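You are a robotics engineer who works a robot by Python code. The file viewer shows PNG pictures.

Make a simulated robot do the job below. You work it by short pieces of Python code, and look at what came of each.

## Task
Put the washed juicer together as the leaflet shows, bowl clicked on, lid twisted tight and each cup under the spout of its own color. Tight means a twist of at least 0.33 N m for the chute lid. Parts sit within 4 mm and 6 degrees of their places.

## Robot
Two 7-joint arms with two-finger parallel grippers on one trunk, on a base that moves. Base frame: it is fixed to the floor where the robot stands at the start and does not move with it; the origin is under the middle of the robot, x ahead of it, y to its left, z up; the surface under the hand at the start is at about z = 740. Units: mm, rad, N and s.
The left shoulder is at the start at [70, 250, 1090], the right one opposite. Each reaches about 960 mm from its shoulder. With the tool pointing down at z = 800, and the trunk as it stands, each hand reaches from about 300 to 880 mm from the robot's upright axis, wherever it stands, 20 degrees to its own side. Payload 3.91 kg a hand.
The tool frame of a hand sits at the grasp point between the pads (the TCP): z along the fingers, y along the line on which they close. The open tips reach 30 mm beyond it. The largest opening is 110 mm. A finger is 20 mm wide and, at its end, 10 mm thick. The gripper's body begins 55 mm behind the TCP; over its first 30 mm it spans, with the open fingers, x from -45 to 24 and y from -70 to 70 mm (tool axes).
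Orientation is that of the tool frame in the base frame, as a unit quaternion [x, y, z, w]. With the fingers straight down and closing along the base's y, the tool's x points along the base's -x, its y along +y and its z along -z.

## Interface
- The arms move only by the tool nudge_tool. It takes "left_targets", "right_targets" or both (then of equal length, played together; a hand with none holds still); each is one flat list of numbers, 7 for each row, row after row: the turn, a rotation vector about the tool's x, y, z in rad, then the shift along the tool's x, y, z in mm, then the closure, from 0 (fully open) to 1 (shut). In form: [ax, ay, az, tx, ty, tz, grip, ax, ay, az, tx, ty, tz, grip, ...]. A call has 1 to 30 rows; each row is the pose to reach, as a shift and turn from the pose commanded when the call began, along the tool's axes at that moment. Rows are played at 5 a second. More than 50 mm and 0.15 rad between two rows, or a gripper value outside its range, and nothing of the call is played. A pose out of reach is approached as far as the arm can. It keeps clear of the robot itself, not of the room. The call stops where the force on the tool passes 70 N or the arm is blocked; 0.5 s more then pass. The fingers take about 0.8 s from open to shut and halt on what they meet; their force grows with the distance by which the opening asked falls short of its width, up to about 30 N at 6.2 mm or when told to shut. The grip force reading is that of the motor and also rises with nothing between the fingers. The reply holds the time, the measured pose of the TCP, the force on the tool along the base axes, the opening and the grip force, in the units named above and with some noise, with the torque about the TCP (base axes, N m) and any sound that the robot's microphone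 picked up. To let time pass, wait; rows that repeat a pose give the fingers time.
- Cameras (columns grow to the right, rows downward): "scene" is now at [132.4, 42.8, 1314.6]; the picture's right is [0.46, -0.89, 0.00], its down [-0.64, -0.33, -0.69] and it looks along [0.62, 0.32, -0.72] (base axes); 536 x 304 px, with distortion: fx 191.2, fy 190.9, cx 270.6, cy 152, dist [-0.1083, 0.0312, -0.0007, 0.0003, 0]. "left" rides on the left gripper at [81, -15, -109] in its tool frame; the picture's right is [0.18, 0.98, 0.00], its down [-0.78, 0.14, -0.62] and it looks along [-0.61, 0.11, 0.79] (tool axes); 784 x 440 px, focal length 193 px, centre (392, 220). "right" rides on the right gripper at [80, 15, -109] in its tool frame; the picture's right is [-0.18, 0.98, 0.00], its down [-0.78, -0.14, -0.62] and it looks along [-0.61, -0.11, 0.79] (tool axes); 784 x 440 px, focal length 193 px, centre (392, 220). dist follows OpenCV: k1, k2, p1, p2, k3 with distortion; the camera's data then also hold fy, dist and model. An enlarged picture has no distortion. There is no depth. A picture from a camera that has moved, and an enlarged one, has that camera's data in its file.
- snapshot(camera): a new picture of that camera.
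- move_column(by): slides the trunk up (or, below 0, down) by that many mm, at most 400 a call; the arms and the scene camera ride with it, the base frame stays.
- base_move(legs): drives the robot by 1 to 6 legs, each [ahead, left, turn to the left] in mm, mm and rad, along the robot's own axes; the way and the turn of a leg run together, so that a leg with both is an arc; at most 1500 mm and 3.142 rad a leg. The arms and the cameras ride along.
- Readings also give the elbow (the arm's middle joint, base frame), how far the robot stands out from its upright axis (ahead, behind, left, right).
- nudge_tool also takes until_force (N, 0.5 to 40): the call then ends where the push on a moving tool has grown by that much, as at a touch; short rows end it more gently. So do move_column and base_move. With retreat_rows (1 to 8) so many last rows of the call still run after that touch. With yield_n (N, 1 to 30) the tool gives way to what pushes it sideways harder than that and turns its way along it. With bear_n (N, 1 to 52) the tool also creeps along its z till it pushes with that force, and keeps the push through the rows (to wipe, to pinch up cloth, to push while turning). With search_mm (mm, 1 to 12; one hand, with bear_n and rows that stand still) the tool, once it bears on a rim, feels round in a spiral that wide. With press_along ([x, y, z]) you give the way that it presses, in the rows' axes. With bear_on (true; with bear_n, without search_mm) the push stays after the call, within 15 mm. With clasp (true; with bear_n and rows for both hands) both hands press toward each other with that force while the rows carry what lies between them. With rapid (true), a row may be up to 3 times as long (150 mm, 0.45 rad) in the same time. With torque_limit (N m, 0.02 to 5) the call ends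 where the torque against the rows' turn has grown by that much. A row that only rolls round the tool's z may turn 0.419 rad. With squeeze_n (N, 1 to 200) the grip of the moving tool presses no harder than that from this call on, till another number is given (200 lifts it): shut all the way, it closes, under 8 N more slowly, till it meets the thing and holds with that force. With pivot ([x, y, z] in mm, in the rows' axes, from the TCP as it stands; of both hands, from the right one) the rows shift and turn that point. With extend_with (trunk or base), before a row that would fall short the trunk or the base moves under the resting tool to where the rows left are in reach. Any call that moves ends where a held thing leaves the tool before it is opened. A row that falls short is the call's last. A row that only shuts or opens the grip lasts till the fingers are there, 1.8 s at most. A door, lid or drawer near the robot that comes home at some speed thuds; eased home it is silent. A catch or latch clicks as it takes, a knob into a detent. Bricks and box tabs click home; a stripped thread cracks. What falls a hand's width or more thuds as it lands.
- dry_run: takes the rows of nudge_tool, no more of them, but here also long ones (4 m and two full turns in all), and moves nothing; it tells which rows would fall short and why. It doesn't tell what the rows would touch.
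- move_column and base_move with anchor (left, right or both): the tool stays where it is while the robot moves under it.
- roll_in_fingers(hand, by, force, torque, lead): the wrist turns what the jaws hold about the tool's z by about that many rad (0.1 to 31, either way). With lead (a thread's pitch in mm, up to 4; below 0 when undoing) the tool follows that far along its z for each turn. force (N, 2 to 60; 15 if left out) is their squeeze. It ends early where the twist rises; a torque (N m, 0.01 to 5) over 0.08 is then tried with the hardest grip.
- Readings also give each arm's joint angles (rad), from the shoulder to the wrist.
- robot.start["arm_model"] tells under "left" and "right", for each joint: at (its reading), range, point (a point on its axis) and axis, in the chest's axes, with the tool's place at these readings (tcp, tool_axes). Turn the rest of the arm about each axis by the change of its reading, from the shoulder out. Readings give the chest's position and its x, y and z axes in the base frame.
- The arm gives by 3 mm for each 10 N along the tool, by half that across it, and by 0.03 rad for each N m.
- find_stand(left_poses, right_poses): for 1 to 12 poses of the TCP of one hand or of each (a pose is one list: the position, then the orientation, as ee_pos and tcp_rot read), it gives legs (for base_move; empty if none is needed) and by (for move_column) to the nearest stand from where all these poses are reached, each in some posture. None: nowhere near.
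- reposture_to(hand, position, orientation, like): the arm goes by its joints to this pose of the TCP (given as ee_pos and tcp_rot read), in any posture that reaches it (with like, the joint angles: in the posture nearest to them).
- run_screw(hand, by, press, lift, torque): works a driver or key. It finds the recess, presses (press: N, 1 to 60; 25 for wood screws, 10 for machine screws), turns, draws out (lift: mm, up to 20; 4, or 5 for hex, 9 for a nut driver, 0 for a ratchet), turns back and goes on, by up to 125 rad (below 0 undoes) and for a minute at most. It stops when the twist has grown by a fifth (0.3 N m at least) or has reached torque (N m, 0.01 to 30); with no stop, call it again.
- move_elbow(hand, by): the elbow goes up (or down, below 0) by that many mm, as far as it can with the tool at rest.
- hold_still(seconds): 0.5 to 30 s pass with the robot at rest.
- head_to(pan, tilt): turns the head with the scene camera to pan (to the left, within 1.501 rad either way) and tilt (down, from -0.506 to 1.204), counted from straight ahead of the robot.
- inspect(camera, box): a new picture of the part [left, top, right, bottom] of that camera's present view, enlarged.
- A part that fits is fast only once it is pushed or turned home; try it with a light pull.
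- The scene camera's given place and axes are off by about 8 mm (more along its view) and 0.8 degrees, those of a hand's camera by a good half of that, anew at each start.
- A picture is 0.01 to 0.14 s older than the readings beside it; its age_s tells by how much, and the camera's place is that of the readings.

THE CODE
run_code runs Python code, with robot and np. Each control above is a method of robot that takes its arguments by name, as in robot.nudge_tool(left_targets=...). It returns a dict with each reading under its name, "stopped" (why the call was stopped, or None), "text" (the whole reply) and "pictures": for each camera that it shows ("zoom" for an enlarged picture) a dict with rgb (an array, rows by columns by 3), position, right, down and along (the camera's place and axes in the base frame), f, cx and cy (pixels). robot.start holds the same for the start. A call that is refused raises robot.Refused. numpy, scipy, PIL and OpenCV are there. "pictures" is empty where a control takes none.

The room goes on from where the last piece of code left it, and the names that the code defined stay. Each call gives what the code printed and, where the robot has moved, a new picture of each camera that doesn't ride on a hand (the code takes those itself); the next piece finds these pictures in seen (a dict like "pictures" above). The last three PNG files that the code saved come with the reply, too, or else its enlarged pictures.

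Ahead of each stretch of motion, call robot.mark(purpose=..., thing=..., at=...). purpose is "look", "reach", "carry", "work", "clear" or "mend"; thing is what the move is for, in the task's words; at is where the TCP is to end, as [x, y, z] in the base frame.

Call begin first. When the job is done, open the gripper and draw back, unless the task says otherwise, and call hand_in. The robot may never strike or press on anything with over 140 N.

Request:
begin()

```text
The code runs in /workdir/runs/start0.
clock: 0.0
left_ee_pos: [405.6, 464.0, 1092.6]
left_tcp_rot: [0.0, 1.0, -0.001, -0.001]
left_wrist_force: [0.0, -0.4, 0.4]
left_ft_torque: [0.01, 0.0, -0.01]
left_finger_gap: 109.9
left_finger_force: 0.1
left_joint angles: [0.105, 1.895, 0.234, 2.037, 2.014, -1.714, 0.52]
left_elbow: [76.5, 629.7, 1223.2]
right_ee_pos: [577.7, 3.2, 1098.5]
right_tcp_rot: [0.0, 1.0, -0.001, -0.001]
right_wrist_force: [0.6, 0.0, -1.4]
right_ft_torque: [0.02, 0.01, 0.03]
right_finger_gap: 110.0
right_finger_force: 0.0
right_joint angles: [1.688, 0.22, -1.197, 1.471, -1.491, 1.976, -1.852]
right_elbow: [459.3, -319.2, 1141.1]
trunk travel left (down, up): [-525.0, 415.0]
robot x, y, heading: [0.3, -5.6, -0.002]
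stands out: [627.0, 290.0, 712.0, 396.0]
chest position: [3.4, 1.9, 1089.4]
chest axes: [[1.0, 0.0, -0.0033], [0.0, 1.0, -0.0017], [0.0033, 0.0017, 1.0]]
head pan, tilt: [0.478, 0.799]
at 0 s; pictures: scene
```

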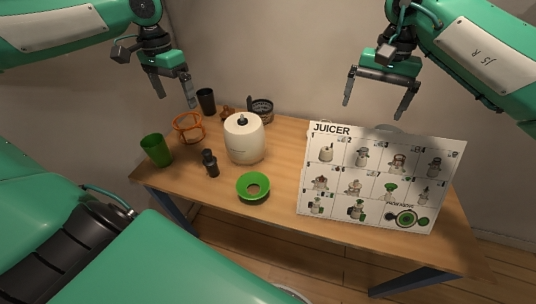

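```python
print(robot.start.keys())
print(robot.start['arm_model'])
from PIL import Image
def save(rgb,name,s=1):
    im=Image.fromarray(rgb)
    if s!=1: im=im.resize((int(im.width*s),int(im.height*s)),Image.LANCZOS)
    im.save(name)
r=robot.inspect(camera='scene',box=[290,110,475,240])
print({k:(v if k!='rgb' else v.shape) for k,v in r['pictures']['zoom'].items()})
save(r['pictures']['zoom']['rgb'],'leaf.png')
r=robot.inspect(camera='scene',box=[125,75,305,215])
save(r['pictures']['zoom']['rgb'],'parts.png')
```

```text
dict_keys(['stopped', 'text', 'clock', 'left_ee_pos', 'left_tcp_rot', 'left_wrist_force', 'left_ft_torque', 'left_finger_gap', 'left_finger_force', 'left_joint angles', 'left_elbow', 'right_ee_pos', 'right_tcp_rot', 'right_wrist_force', 'right_ft_torque', 'right_finger_gap', 'right_finger_force', 'right_joint angles', 'right_elbow', 'trunk travel left (down, up)', 'robot x, y, heading', 'stands out', 'chest position', 'chest axes', 'head pan, tilt', 'pictures', 'arm_model'])
{'left': {'at': [0.10524, 1.89473, 0.23335, 2.03662, 2.01463, -1.71356, 0.51924], 'range': [[-1.15192, 2.96706], [-0.40143, 2.56563], [-2.56563, 2.56563], [0.03491, 2.51327], [-2.86234, 2.86234], [-2.00713, 2.00713], [-3.00197, 3.00197]], 'point': [[66.4, 172.6, 0.8], [66.4, 248.2, 1.0], [62.3, 361.9, 39.1], [71.5, 625.7, 134.7], [181.0, 583.7, 160.5], [396.9, 460.0, 197.2], [397.3, 460.1, 142.2]], 'axis': [[0.0, -1.0, -0.0017], [0.9941, -0.0002, 0.1084], [0.0345, -0.9474, -0.3181], [0.3298, 0.3112, -0.8913], [-0.8584, 0.4917, -0.1459], [-0.4964, -0.8681, -0.005], [-0.0057, -0.0025, 1.0]], 'slides': [False, False, False, False, False, False, False], 'tcp': [398.0, 460.5, 7.2], 'tool_axes': [[-1.0, 0.0002, -0.0057], [0.0002, 1.0, 0.0025], [0.0057, 0.0025, -1.0]]}, 'right': {'at': [1.68808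, 0.21921, -1.19799, 1.47166, -1.49069, 1.97519, -1.85127], 'range': [[-1.15192, 2.96706], [-0.40143, 2.56563], [-2.56563, 2.56563], [0.03491, 2.51327], [-2.86234, 2.86234], [-2.00713, 2.00713], [-3.00197, 3.00197]], 'point': [[66.4, -176.2, 0.3], [66.4, -251.8, 0.1], [182.7, -277.9, 14.2], [457.1, -320.7, 54.7], [506.0, -222.4, 103.2], [569.5, -0.4, 203.2], [569.8, -0.2, 148.2]], 'axis': [[0.0, -1.0, -0.0017], [0.1202, 0.0017, -0.9927], [0.969, -0.2177, 0.117], [-0.1906, -0.357, 0.9145], [0.2524, 0.8824, 0.3971], [-0.9609, 0.2769, -0.0046], [0.0055, 0.0024, -1.0]], 'slides': [False, False, False, False, False, False, False], 'tcp': [570.5, 0.1, 13.2], 'tool_axes': [[-1.0, 0.0002, -0.0055], [0.0002, 1.0, 0.0024], [0.0055, 0.0024, -1.0]]}}
{'position': array([ 132.4,   42.8, 1314.6]), 'right': array([ 0.4607, -0.8875,  0.    ]), 'down': array([-0.6386, -0.3315, -0.6945]), 'along': array([ 0.6164,  0.32  , -0.7195]), 'f': 408.0, 'cx': 6.7, 'cy': 98.2, 'age_s': 0.021, 'rgb': (306, 536, 3)}
at 0 s; pictures: leaf.png, parts.png
```

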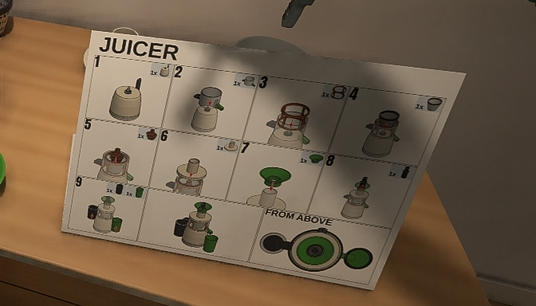

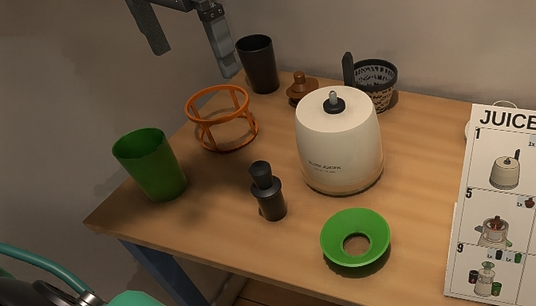

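```python
def zoom(cam,box,name,s=2):
    r=robot.inspect(camera=cam,box=box)
    p=r['pictures']['zoom']; save(p['rgb'],name,s); return p
zoom('scene',[300,125,390,175],'a.png')
zoom('scene',[375,130,465,180],'b.png')
zoom('scene',[295,163,385,213],'c.png')
```

```text
at 0 s; pictures: a.png, b.png, c.png
```

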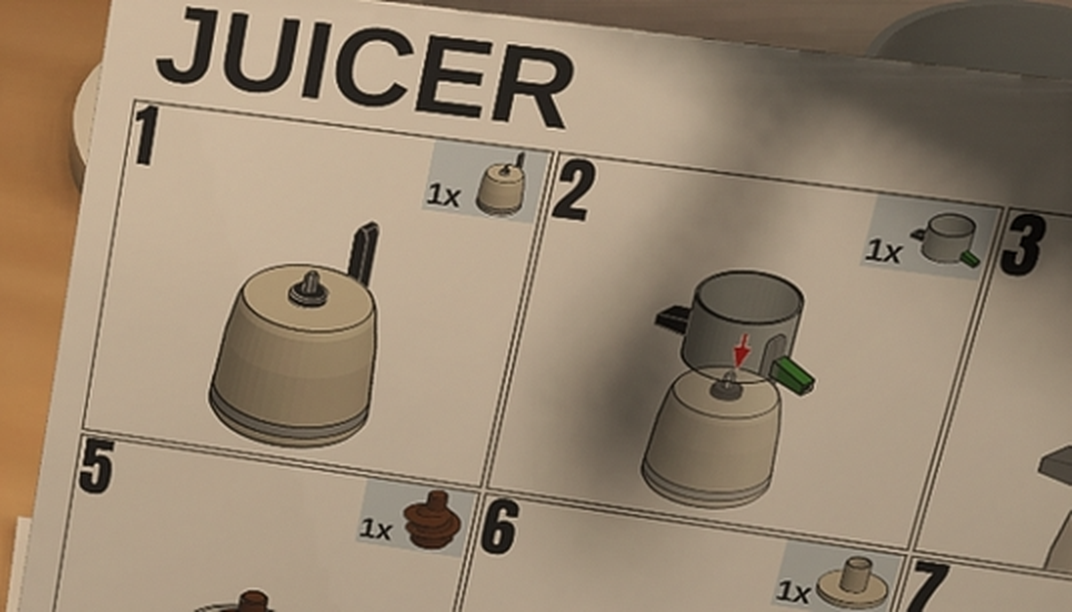

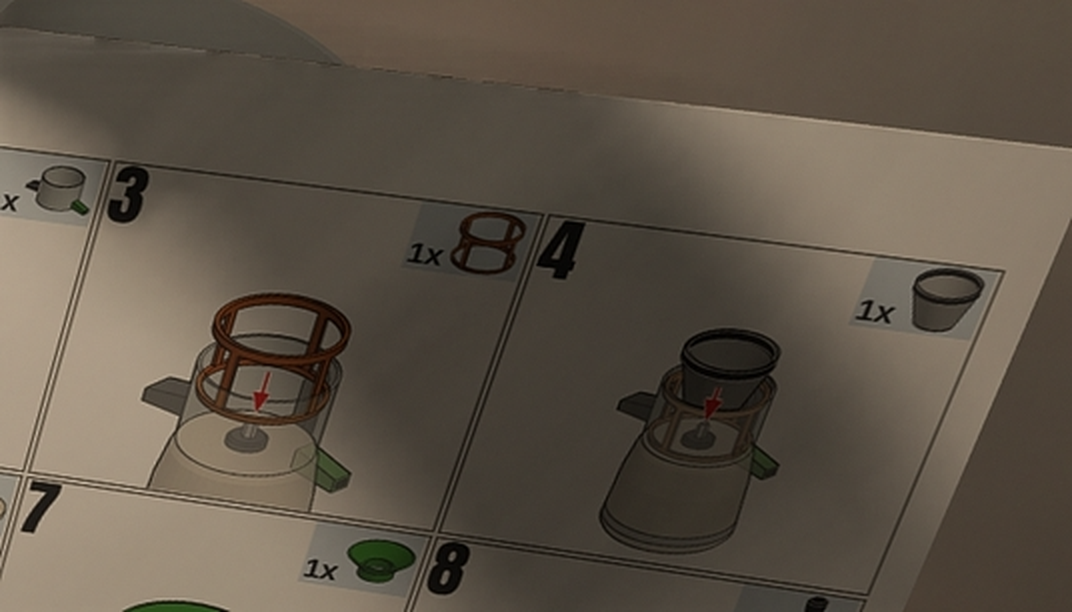

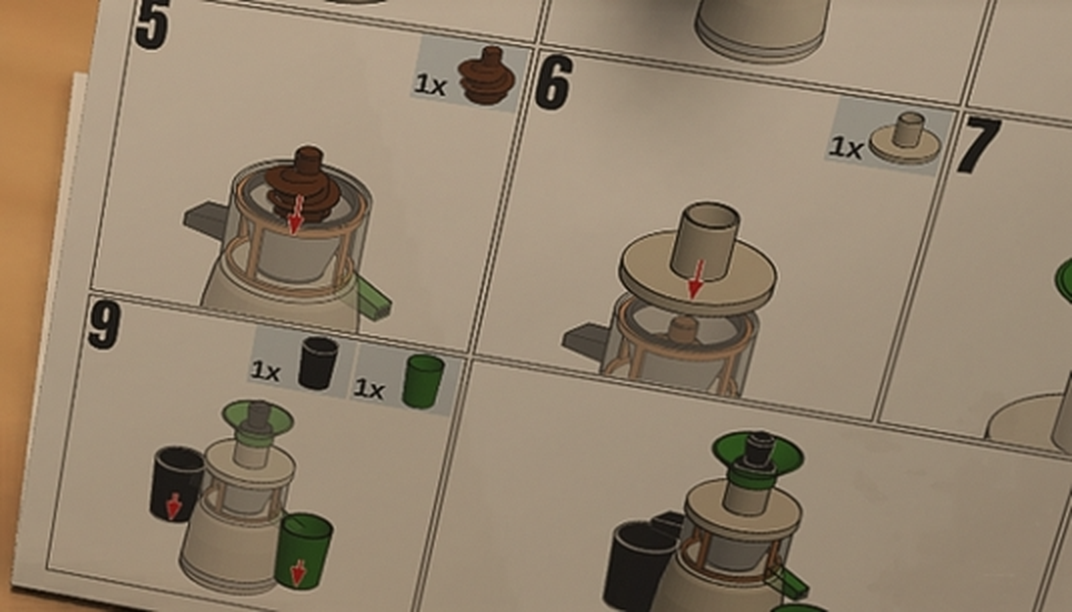

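```python
zoom('scene',[365,168,465,238],'a.png')
L=robot.snapshot(camera='left')['pictures']['left']
R=robot.snapshot(camera='right')['pictures']['right']
save(L['rgb'],'L.png',1.5);save(R['rgb'],'R.png',1.5)
print({k:(v if k!='rgb' else v.shape) for k,v in L.items()})
print({k:(v if k!='rgb' else v.shape) for k,v in R.items()})
print({k:(v if k!='rgb' else v.shape) for k,v in robot.start['pictures']['scene'].items()})
```

```text
{'position': array([ 324.2,  449.9, 1200.3]), 'right': array([-1.766e-01,  9.843e-01, -3.000e-04]), 'down': array([0.7768, 0.1395, 0.6141]), 'along': array([ 0.6046,  0.1081, -0.7893]), 'f': 192.6, 'cx': 392.0, 'cy': 220.0, 'age_s': 0.045, 'rgb': (440, 784, 3)}
{'position': array([ 497.8,   19.6, 1209.7]), 'right': array([ 0.1792,  0.9839, -0.0014]), 'down': array([ 0.7756, -0.1403,  0.6155]), 'along': array([ 0.6054, -0.1114, -0.7881]), 'f': 192.6, 'cx': 392.0, 'cy': 220.0, 'age_s': 0.028, 'rgb': (440, 784, 3)}
{'position': array([ 132.4,   42.8, 1314.6]), 'right': array([ 0.4607, -0.8875,  0.    ]), 'down': array([-0.6386, -0.3315, -0.6945]), 'along': array([ 0.6164,  0.32  , -0.7195]), 'f': 191.2, 'cx': 270.6, 'cy': 152.0, 'fy': 190.9, 'dist': array([-0.1083,  0.0312, -0.0007,  0.0003,  0.    ]), 'model': 'radial', 'age_s': 0.021, 'rgb': (304, 536, 3)}
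at 0 s; pictures: a.png, L.png, R.png
```

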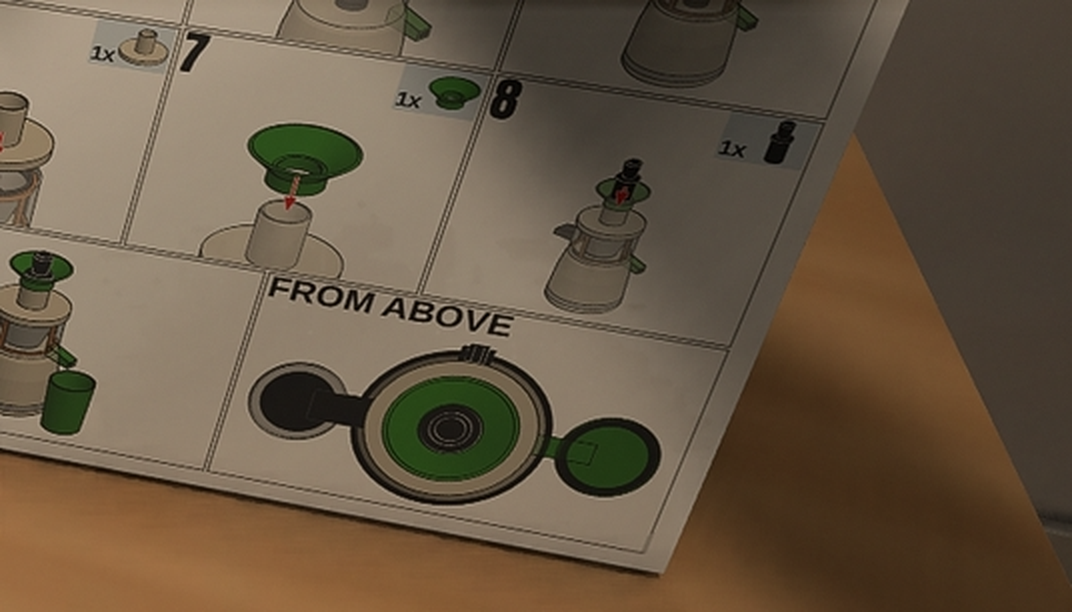

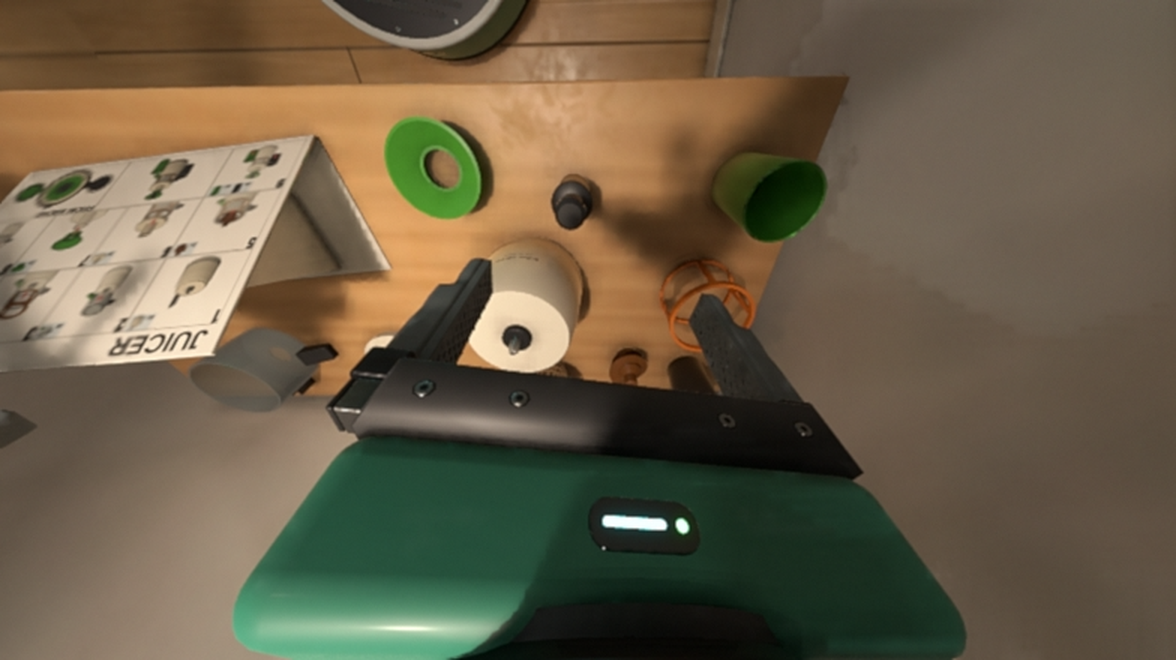

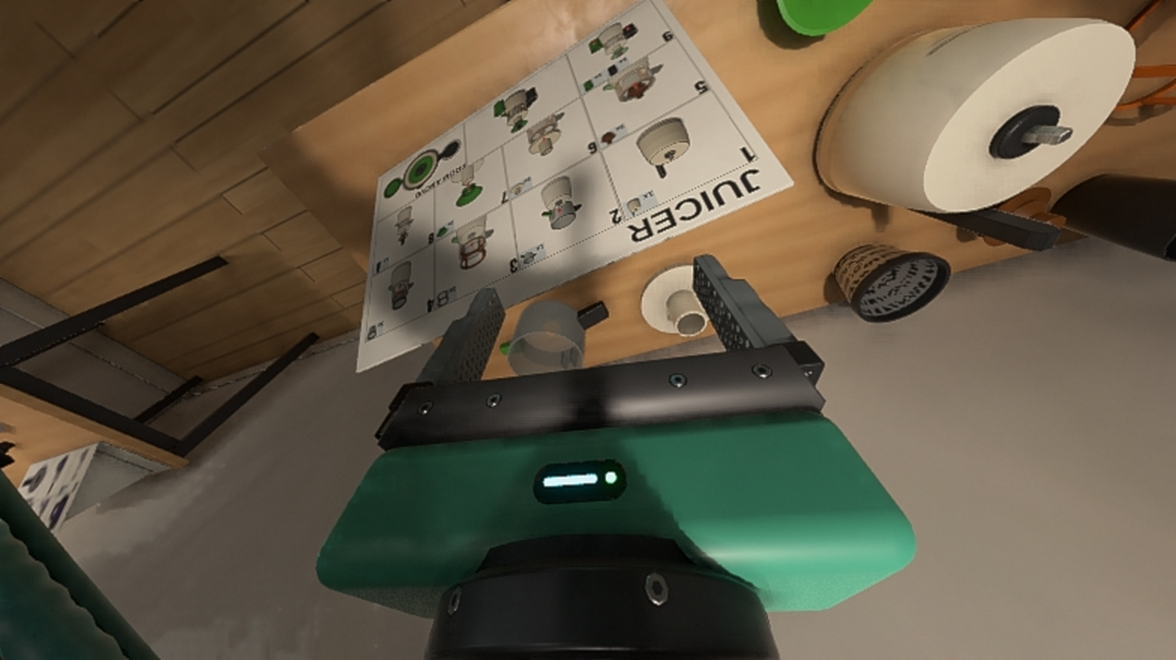

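```python
import cv2
from scipy.spatial.transform import Rotation as Rot
from scipy.optimize import least_squares
def ray(p,u,v,s=1):
    u=(u+0.5)/s-0.5 if False else u/s; v=v/s
    x=(u-p['cx'])/p['f']; y=(v-p['cy'])/p.get('fy',p['f'])
    if 'dist' in p:
        x,y=cv2.undistortPoints(np.array([[[x,y]]],float),np.eye(3),np.array(p['dist'],float))[0,0]
    d=np.array(p['along'])+x*np.array(p['right'])+y*np.array(p['down'])
    return np.array(p['position'],float),d/np.linalg.norm(d)
def onz(p,u,v,z,s=1):
    o,d=ray(p,u,v,s); return o+d*(z-o[2])/d[2]
def proj(p,X,s=1):
    X=np.atleast_2d(X)-np.array(p['position'])
    z=X@np.array(p['along']); x=X@np.array(p['right'])/z; y=X@np.array(p['down'])/z
    if 'dist' in p:
        k1,k2,p1,p2,k3=p['dist']; r2=x*x+y*y; g=1+k1*r2+k2*r2*r2+k3*r2**3
        x,y=x*g+2*p1*x*y+p2*(r2+2*x*x), y*g+p1*(r2+2*y*y)+2*p2*x*y
    return np.stack([x*p['f']+p['cx'],y*p.get('fy',p['f'])+p['cy']],1)*s
def tri(rays):
    A=np.zeros((3,3));b=np.zeros(3)
    for o,d in rays:
        M=np.eye(3)-np.outer(d,d);A+=M;b+=M@o
    X=np.linalg.solve(A,b)
    return X,[round(float(np.linalg.norm(np.cross(X-o,d))),1) for o,d in rays]
np.set_printoptions(precision=1,suppress=True,linewidth=160)
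Z={}
Z['Rbowl']=zoom('right',[310,175,440,260],'a.png',1.5)
Z['Rlid']=zoom('right',[400,155,520,240],'b.png',1.5)
Z['Rbase']=zoom('right',[520,0,784,230],'c.png',1.5)
for k in Z: print(k,{a:(v if a!='rgb' else v.shape) for a,v in Z[k].items()})
```

```text
Rbowl {'position': array([ 497.8,   19.6, 1209.7]), 'right': array([ 0.2,  1. , -0. ]), 'down': array([ 0.8, -0.1,  0.6]), 'along': array([ 0.6, -0.1, -0.8]), 'f': 997.2, 'cx': 480.0, 'cy': 232.9, 'age_s': 0.028, 'rgb': (440, 784, 3)}
Rlid {'position': array([ 497.8,   19.6, 1209.7]), 'right': array([ 0.2,  1. , -0. ]), 'down': array([ 0.8, -0.1,  0.6]), 'along': array([ 0.6, -0.1, -0.8]), 'f': 997.2, 'cx': 40.0, 'cy': 336.5, 'age_s': 0.028, 'rgb': (440, 784, 3)}
Rbase {'position': array([ 497.8,   19.6, 1209.7]), 'right': array([ 0.2,  1. , -0. ]), 'down': array([ 0.8, -0.1,  0.6]), 'along': array([ 0.6, -0.1, -0.8]), 'f': 368.5, 'cx': 34.1, 'cy': 420.9, 'age_s': 0.028, 'rgb': (440, 784, 3)}
at 0 s; pictures: a.png, b.png, c.png
```

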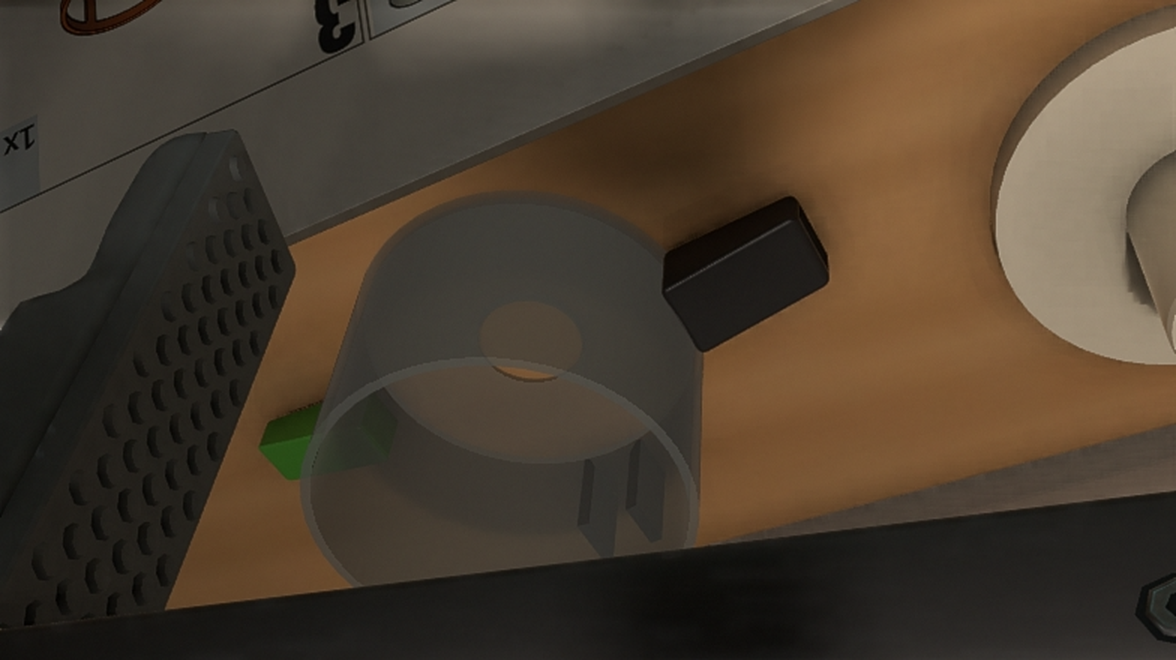

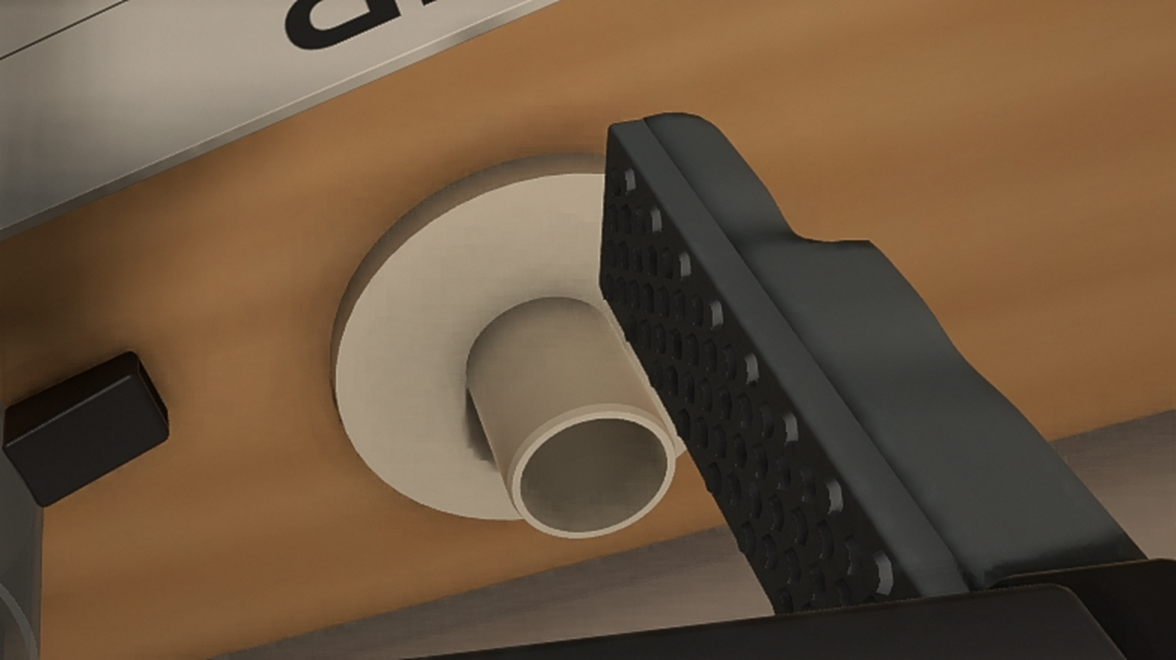

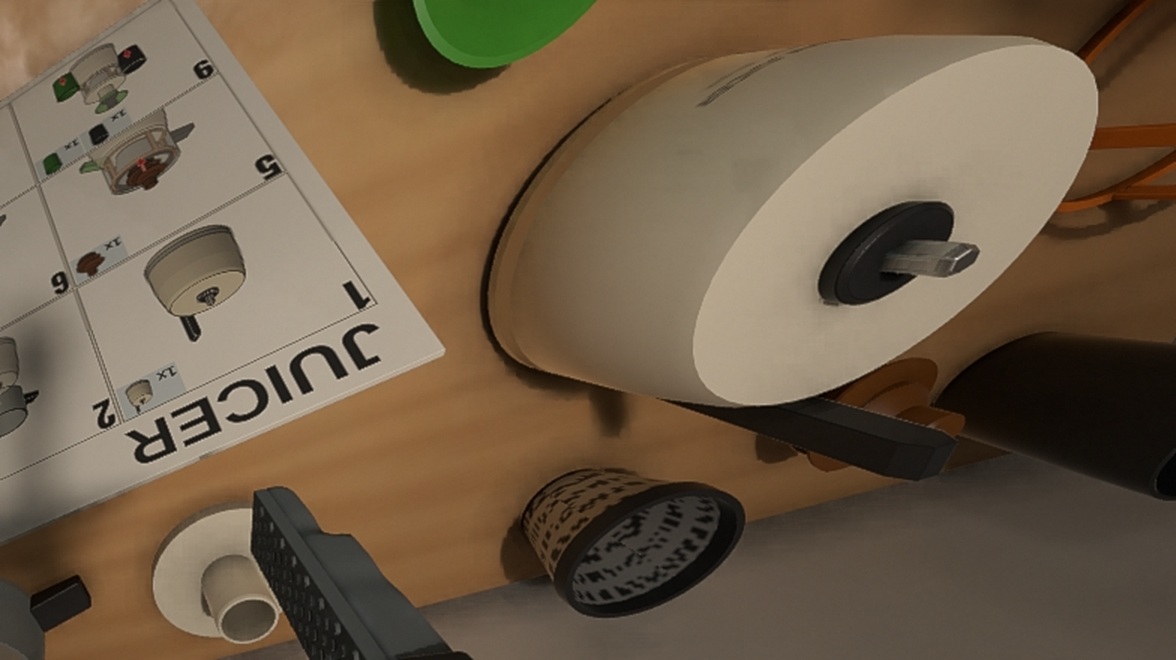

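```python
Z['Lbowl']=zoom('left',[115,200,275,290],'a.png',1.5)
Z['Lbase']=zoom('left',[250,70,450,270],'b.png',1.5)
Z['Lcup']=zoom('left',[390,80,570,280],'c.png',1.5)
for k in ['Lbowl','Lbase','Lcup']: print(k,{a:(v if a!='rgb' else v.shape) for a,v in Z[k].items()})
```

```text
Lbowl {'position': array([ 324.2,  449.9, 1200.3]), 'right': array([-0.2,  1. , -0. ]), 'down': array([0.8, 0.1, 0.6]), 'along': array([ 0.6,  0.1, -0.8]), 'f': 941.8, 'cx': 1355.1, 'cy': 97.8, 'age_s': 0.045, 'rgb': (440, 784, 3)}
Lbase {'position': array([ 324.2,  449.9, 1200.3]), 'right': array([-0.2,  1. , -0. ]), 'down': array([0.8, 0.1, 0.6]), 'along': array([ 0.6,  0.1, -0.8]), 'f': 423.8, 'cx': 484.4, 'cy': 330.0, 'age_s': 0.045, 'rgb': (440, 784, 3)}
Lcup {'position': array([ 324.2,  449.9, 1200.3]), 'right': array([-0.2,  1. , -0. ]), 'down': array([0.8, 0.1, 0.6]), 'along': array([ 0.6,  0.1, -0.8]), 'f': 423.8, 'cx': 198.4, 'cy': 308.0, 'age_s': 0.045, 'rgb': (440, 784, 3)}
at 0 s; pictures: a.png, b.png, c.png
```

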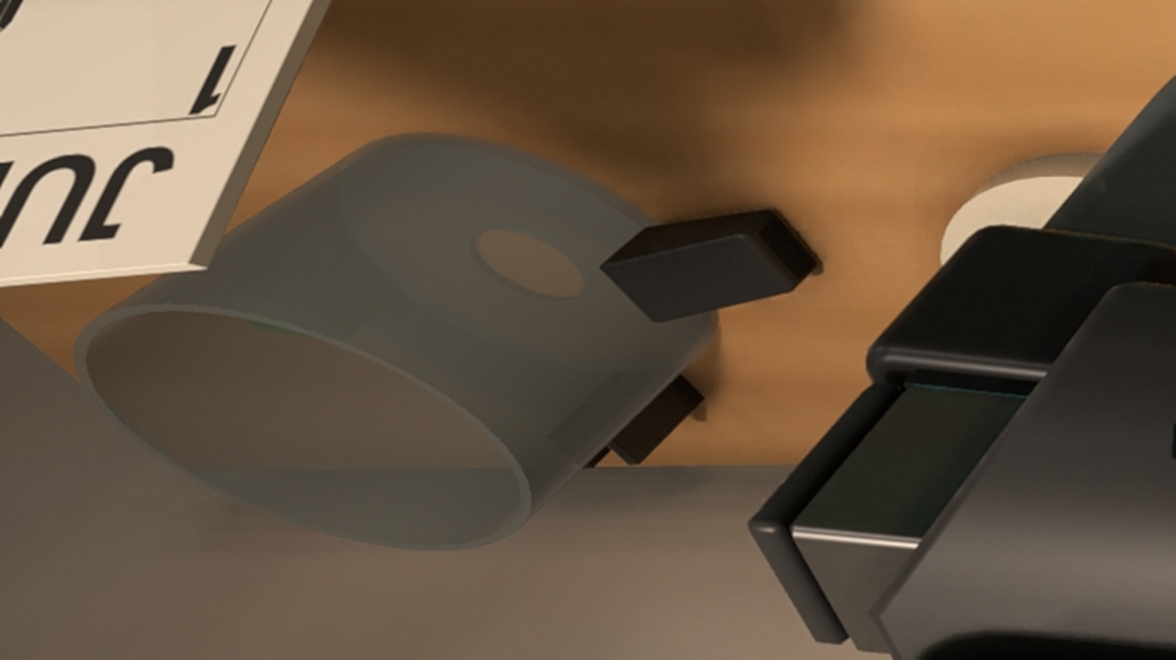

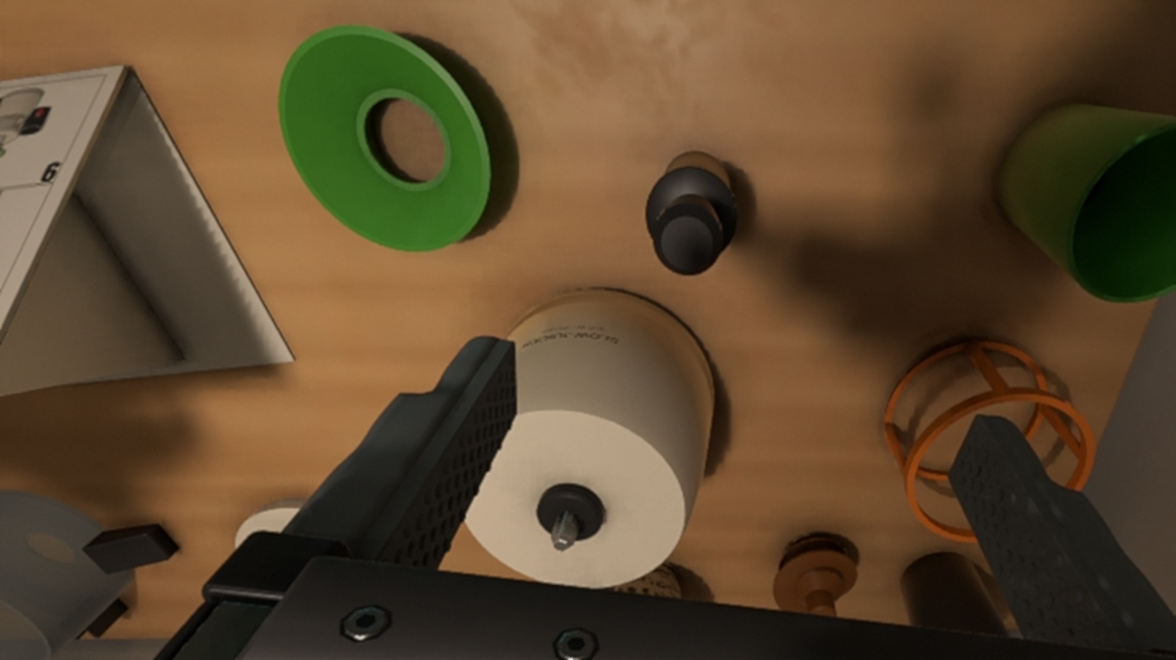

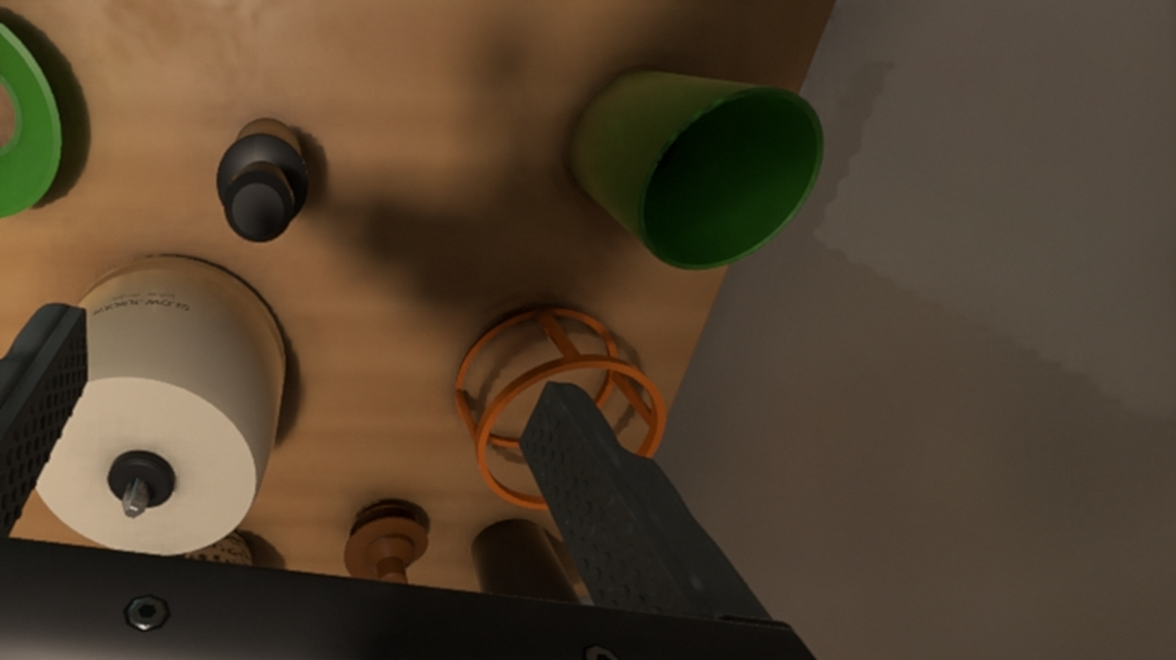

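```python
Z['Sback']=zoom('scene',[190,80,290,140],'a.png',2)
Z['Sleft']=zoom('scene',[130,105,230,185],'b.png',2)
Z['Sbase']=zoom('scene',[195,105,290,210],'c.png',2)
for k in ['Sback','Sleft','Sbase']: print(k,{a:(v if a!='rgb' else v.shape) for a,v in Z[k].items()})
```

```text
Sback {'position': array([ 132.4,   42.8, 1314.6]), 'right': array([ 0.5, -0.9,  0. ]), 'down': array([-0.6, -0.3, -0.7]), 'along': array([ 0.6,  0.3, -0.7]), 'f': 936.2, 'cx': 423.8, 'cy': 365.0, 'age_s': 0.021, 'rgb': (306, 536, 3)}
Sleft {'position': array([ 132.4,   42.8, 1314.6]), 'right': array([ 0.5, -0.9,  0. ]), 'down': array([-0.6, -0.3, -0.7]), 'along': array([ 0.6,  0.3, -0.7]), 'f': 688.5, 'cx': 610.6, 'cy': 179.8, 'age_s': 0.021, 'rgb': (306, 536, 3)}
Sbase {'position': array([ 132.4,   42.8, 1314.6]), 'right': array([ 0.5, -0.9,  0. ]), 'down': array([-0.6, -0.3, -0.7]), 'along': array([ 0.6,  0.3, -0.7]), 'f': 542.7, 'cx': 350.5, 'cy': 136.6, 'age_s': 0.021, 'rgb': (306, 536, 3)}
at 0 s; pictures: a.png, b.png, c.png
```

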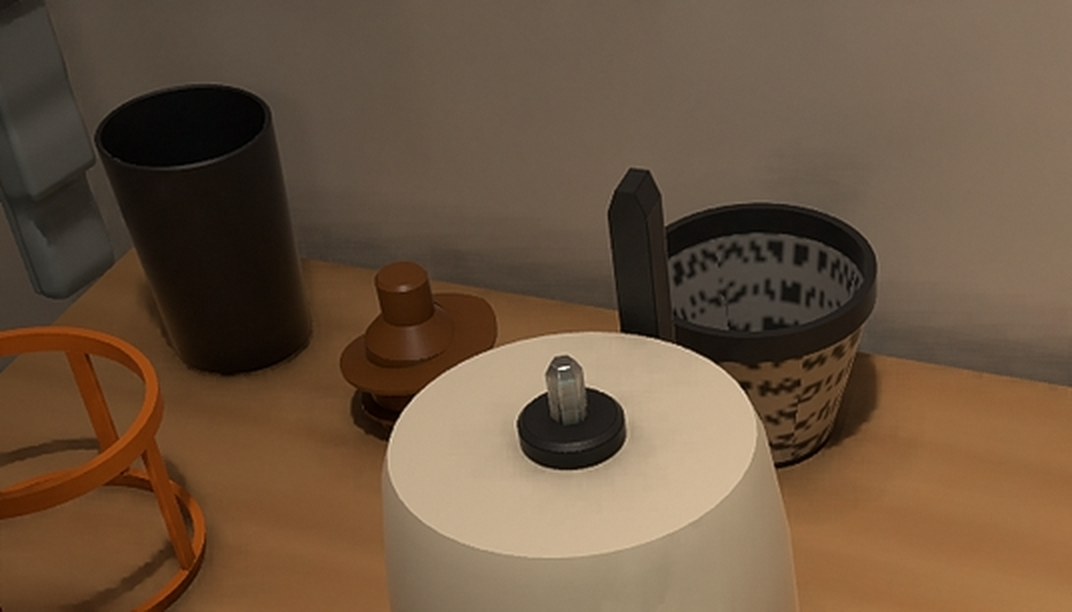

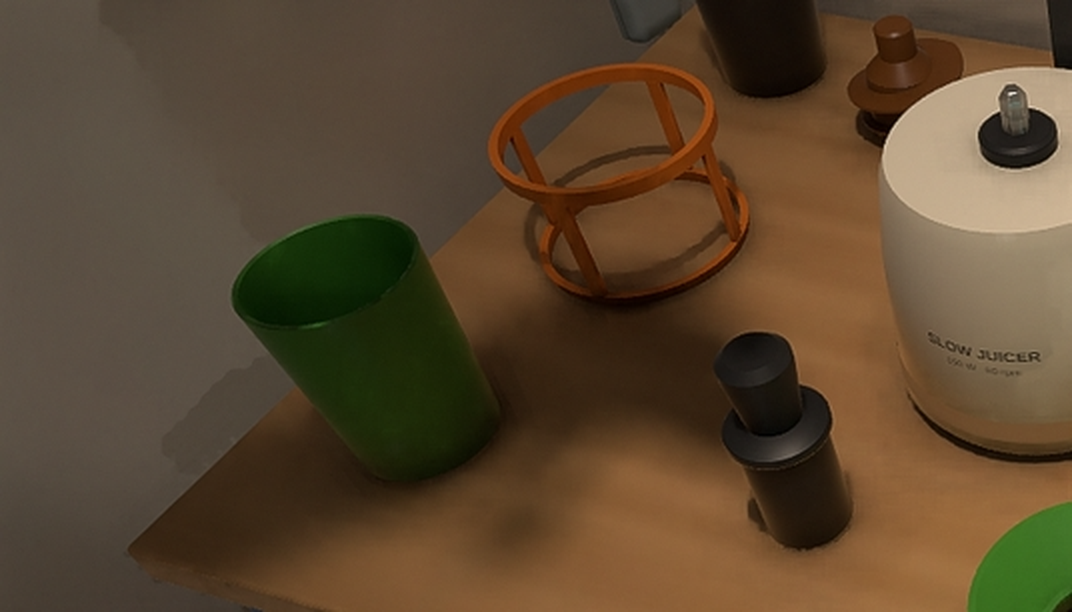

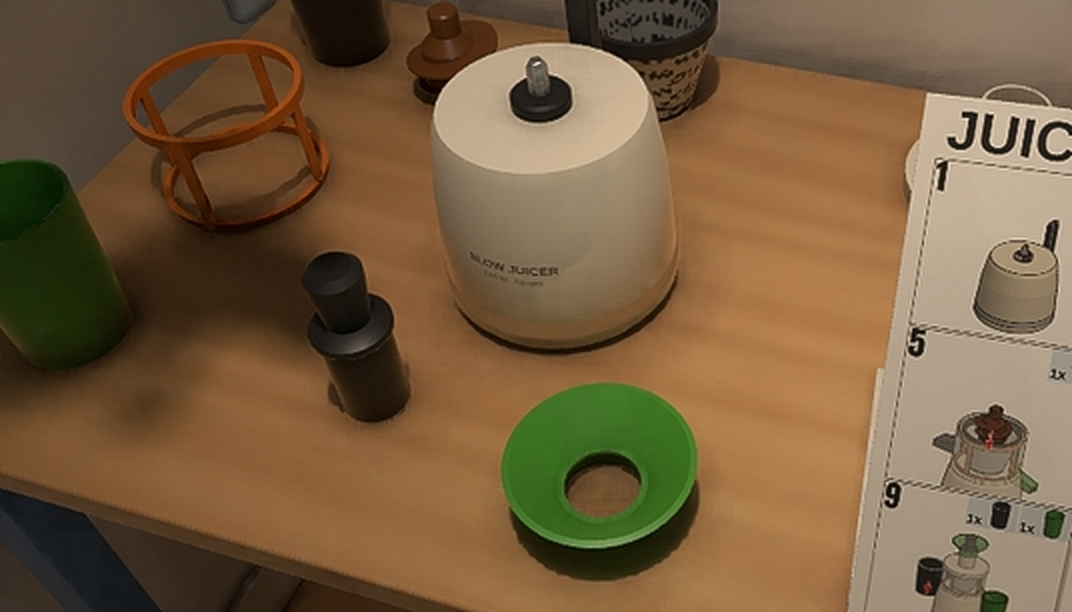

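```python
S=robot.start['pictures']['scene']
def T(*obs): 
    return tri([ray(Z[k] if isinstance(k,str) else k,u,v,s) for k,u,v,s in obs])
print('shaft tip',T(('Sback',563,361,2),('Lbase',562,543,1.5),('Rbase',967,257,1.5)))
print('boss top',T(('Sback',571,418,2),('Lbase',569,514,1.5),('Rbase',893,255,1.5)))
print('post top',T(('Sback',638,173,2),('Rbase',945,455,1.5)))
print('pusher top',T(('Sleft',754,359,2),('Lbase',688,243,1.5)))
print('funnel hole',T(('Sbase',604,485,2),('Lbase',406,139,1.5)))
print('green cup top',T(('Sleft',325,271,2),('Lcup',731,177,1.5)))
print('cage top',T(('Sleft',603,130,2),('Lcup',570,432,1.5)))
print('sieve top',T(('Sback',766,270,2),('Rbase',652,550,1.5)))
print('bowl hole',T(('Rbowl',531,341,1.5),('Lbowl',529,263,1.5)))
print('bowl top',T(('Rbowl',500,495,1.5),('Lbowl',303,425,1.5)))
print('auger top',T(('Sback',401,277,2),('Rbase',960,425,1.5)))
print('bl cup top',[onz(Z['Sback'],185,127,z,2) for z in (850,860,870,880)], onz(Z['Sback'],243,335,740,2))
print('lid top',[onz(Z['Rlid'],594,476,z,1.5) for z in (800,820,840)], onz(Z['Rlid'],530,340,752,1.5))
print('table corners',onz(Z['Sleft'],128,550,740,2),onz(Z['Sback'],135,247,740,2),onz(L,848,76,740,1.5))
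print('leaflet',T((S,311,121,1),('Rbase',444,350,1.5),('Lbowl',205,267,1.5)), T((S,466,141,1),(R,358,371,1.5)), onz(S,297,213,740),onz(S,430,234,740), onz(L,390,270,740,1.5), onz(L,315,137,740,1.5))
```

```text
shaft tip (array([587.4, 397.9, 923.1]), [4.1, 1.6, 3.0])
boss top (array([587.6, 397.4, 897.5]), [3.7, 0.8, 3.1])
post top (array([662.1, 406.8, 956.8]), [2.0, 2.0])
pusher top (array([430.6, 447.1, 846.7]), [1.2, 1.2])
funnel hole (array([428.3, 264. , 750.2]), [1.4, 1.4])
green cup top (array([374.4, 682.1, 849. ]), [6.6, 6.6])
cage top (array([572. , 708.4, 795.1]), [3.8, 3.8])
sieve top (array([780.2, 422.1, 844.8]), [2.3, 2.3])
bowl hole (array([ 840.6, -116. ,  749. ]), [5.2, 5.2])
bowl top (array([ 832. , -114.4,  846. ]), [5.7, 5.7])
auger top (array([719.2, 586.9, 831.6]), [6.0, 6.0])
bl cup top [array([749.9, 737. , 850. ]), array([736.6, 722. , 860. ]), array([723.3, 707.1, 870. ]), array([710. , 692.1, 880. ])] [736.5 721.2 740. ]
lid top [array([832.8, 143.7, 800. ]), array([816.4, 137.7, 820. ]), array([800.1, 131.6, 840. ])] [805.8 133.6 752. ]
table corners [246.8 732.4 740. ] [776.6 833.2 740. ] [242.  751.6 740. ]
leaflet (array([ 561.8,  141.7, 1001.5]), [4.3, 2.1, 3.3]) (array([ 669.6, -255.1, 1002.2]), [2.2, 2.2]) [420.8  96.6 740. ] [ 536.9 -308.3  740. ] [607.6 150.9 740. ] [421.1  98.6 740. ]
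at 0 s; pictures: none, as the robot has not moved
```

```python
def zat(cam,pic,X,name,key,zf=6,s=None):
    u,v=proj(pic,np.array(X,float))[0]
    W,H=(536,304) if cam=='scene' else (784,440)
    w,h=W/zf,H/zf
    l=int(round(min(max(u-w/2,0),W-w))); t=int(round(min(max(v-h/2,0),H-h)))
    p=robot.inspect(camera=cam,box=[l,t,int(l+w),int(t+h)])['pictures']['zoom']
    Z[key]=p
    if name: save(p['rgb'],name,s or (2 if cam=='scene' else 1.5))
    return p
zat('scene',S,[600,398,900],'a.png','S_top')
zat('left',L,[580,398,890],'b.png','L_top')
zat('right',R,[610,398,900],'c.png','R_top',zf=3)
```

```text
at 0 s; pictures: a.png, b.png, c.png
```

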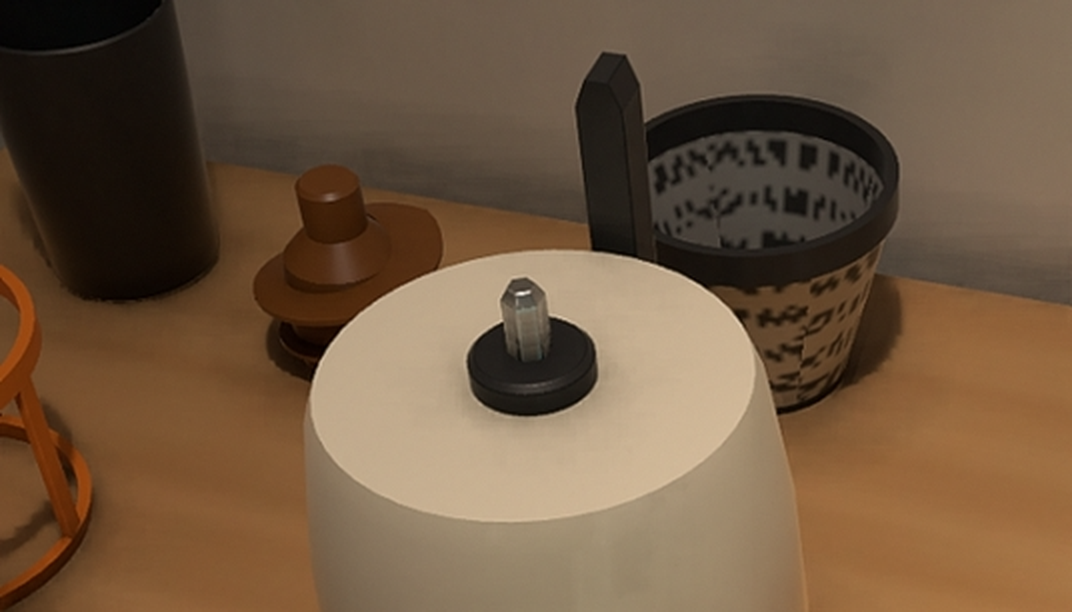

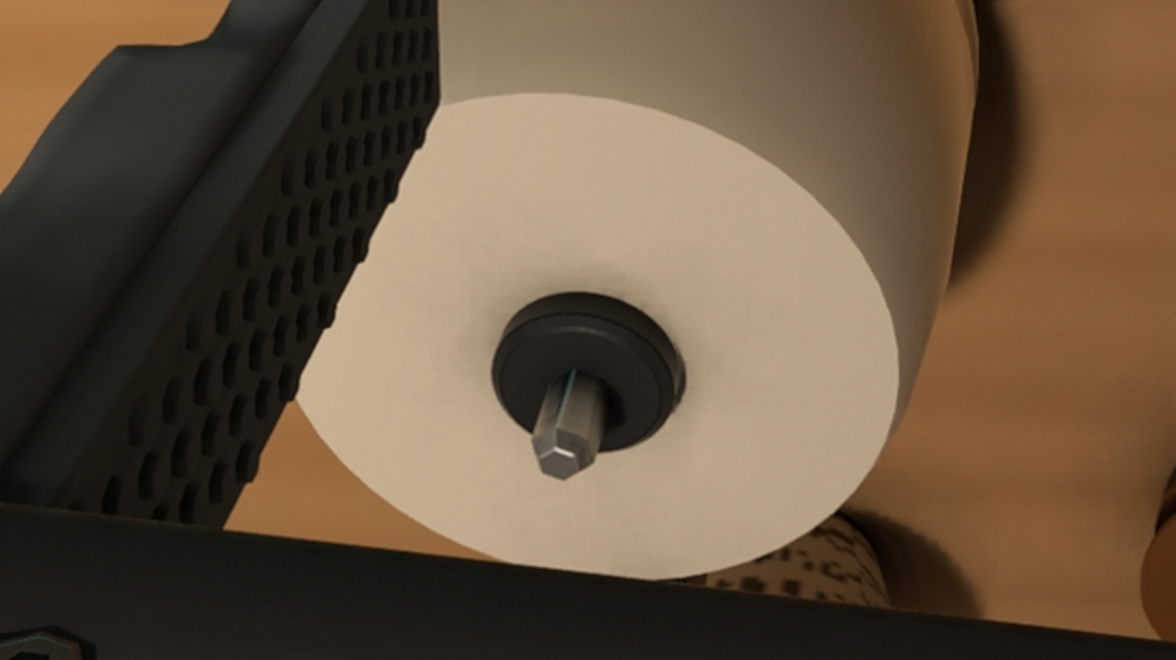

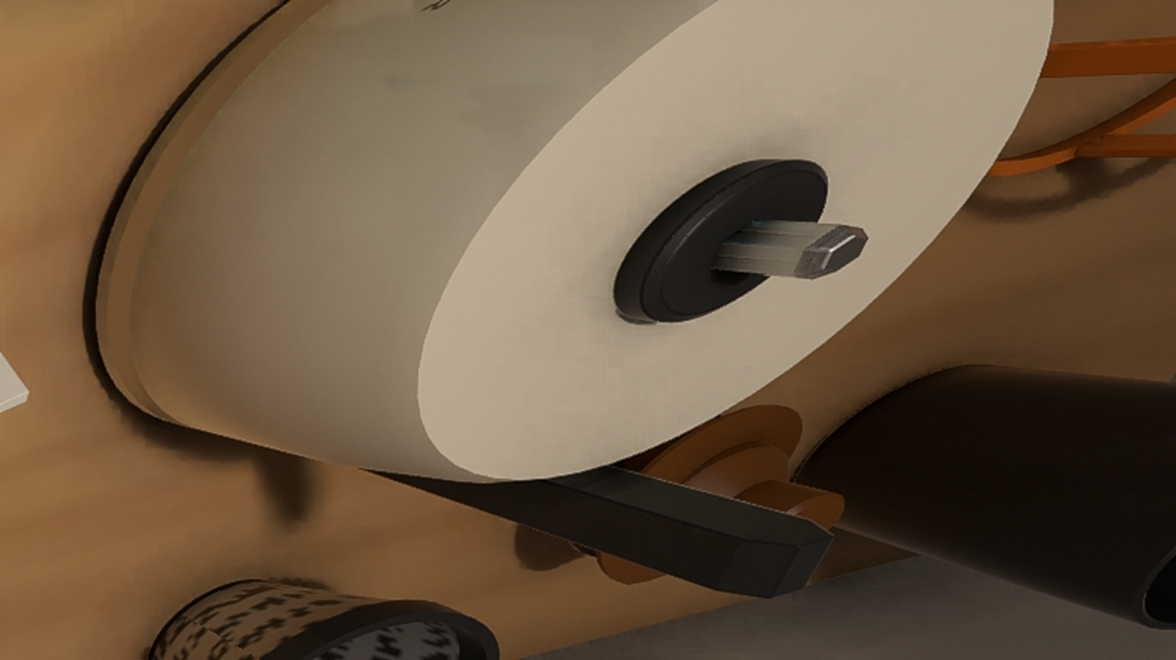

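```python
zat('right',R,[780,420,800],'a.png','R_sieve')
zat('left',L,[720,590,780],'b.png','L_auger')
zat('left',L,[565,700,780],'c.png','L_cage',zf=5.5)
```

```text
at 0 s; pictures: a.png, b.png, c.png
```

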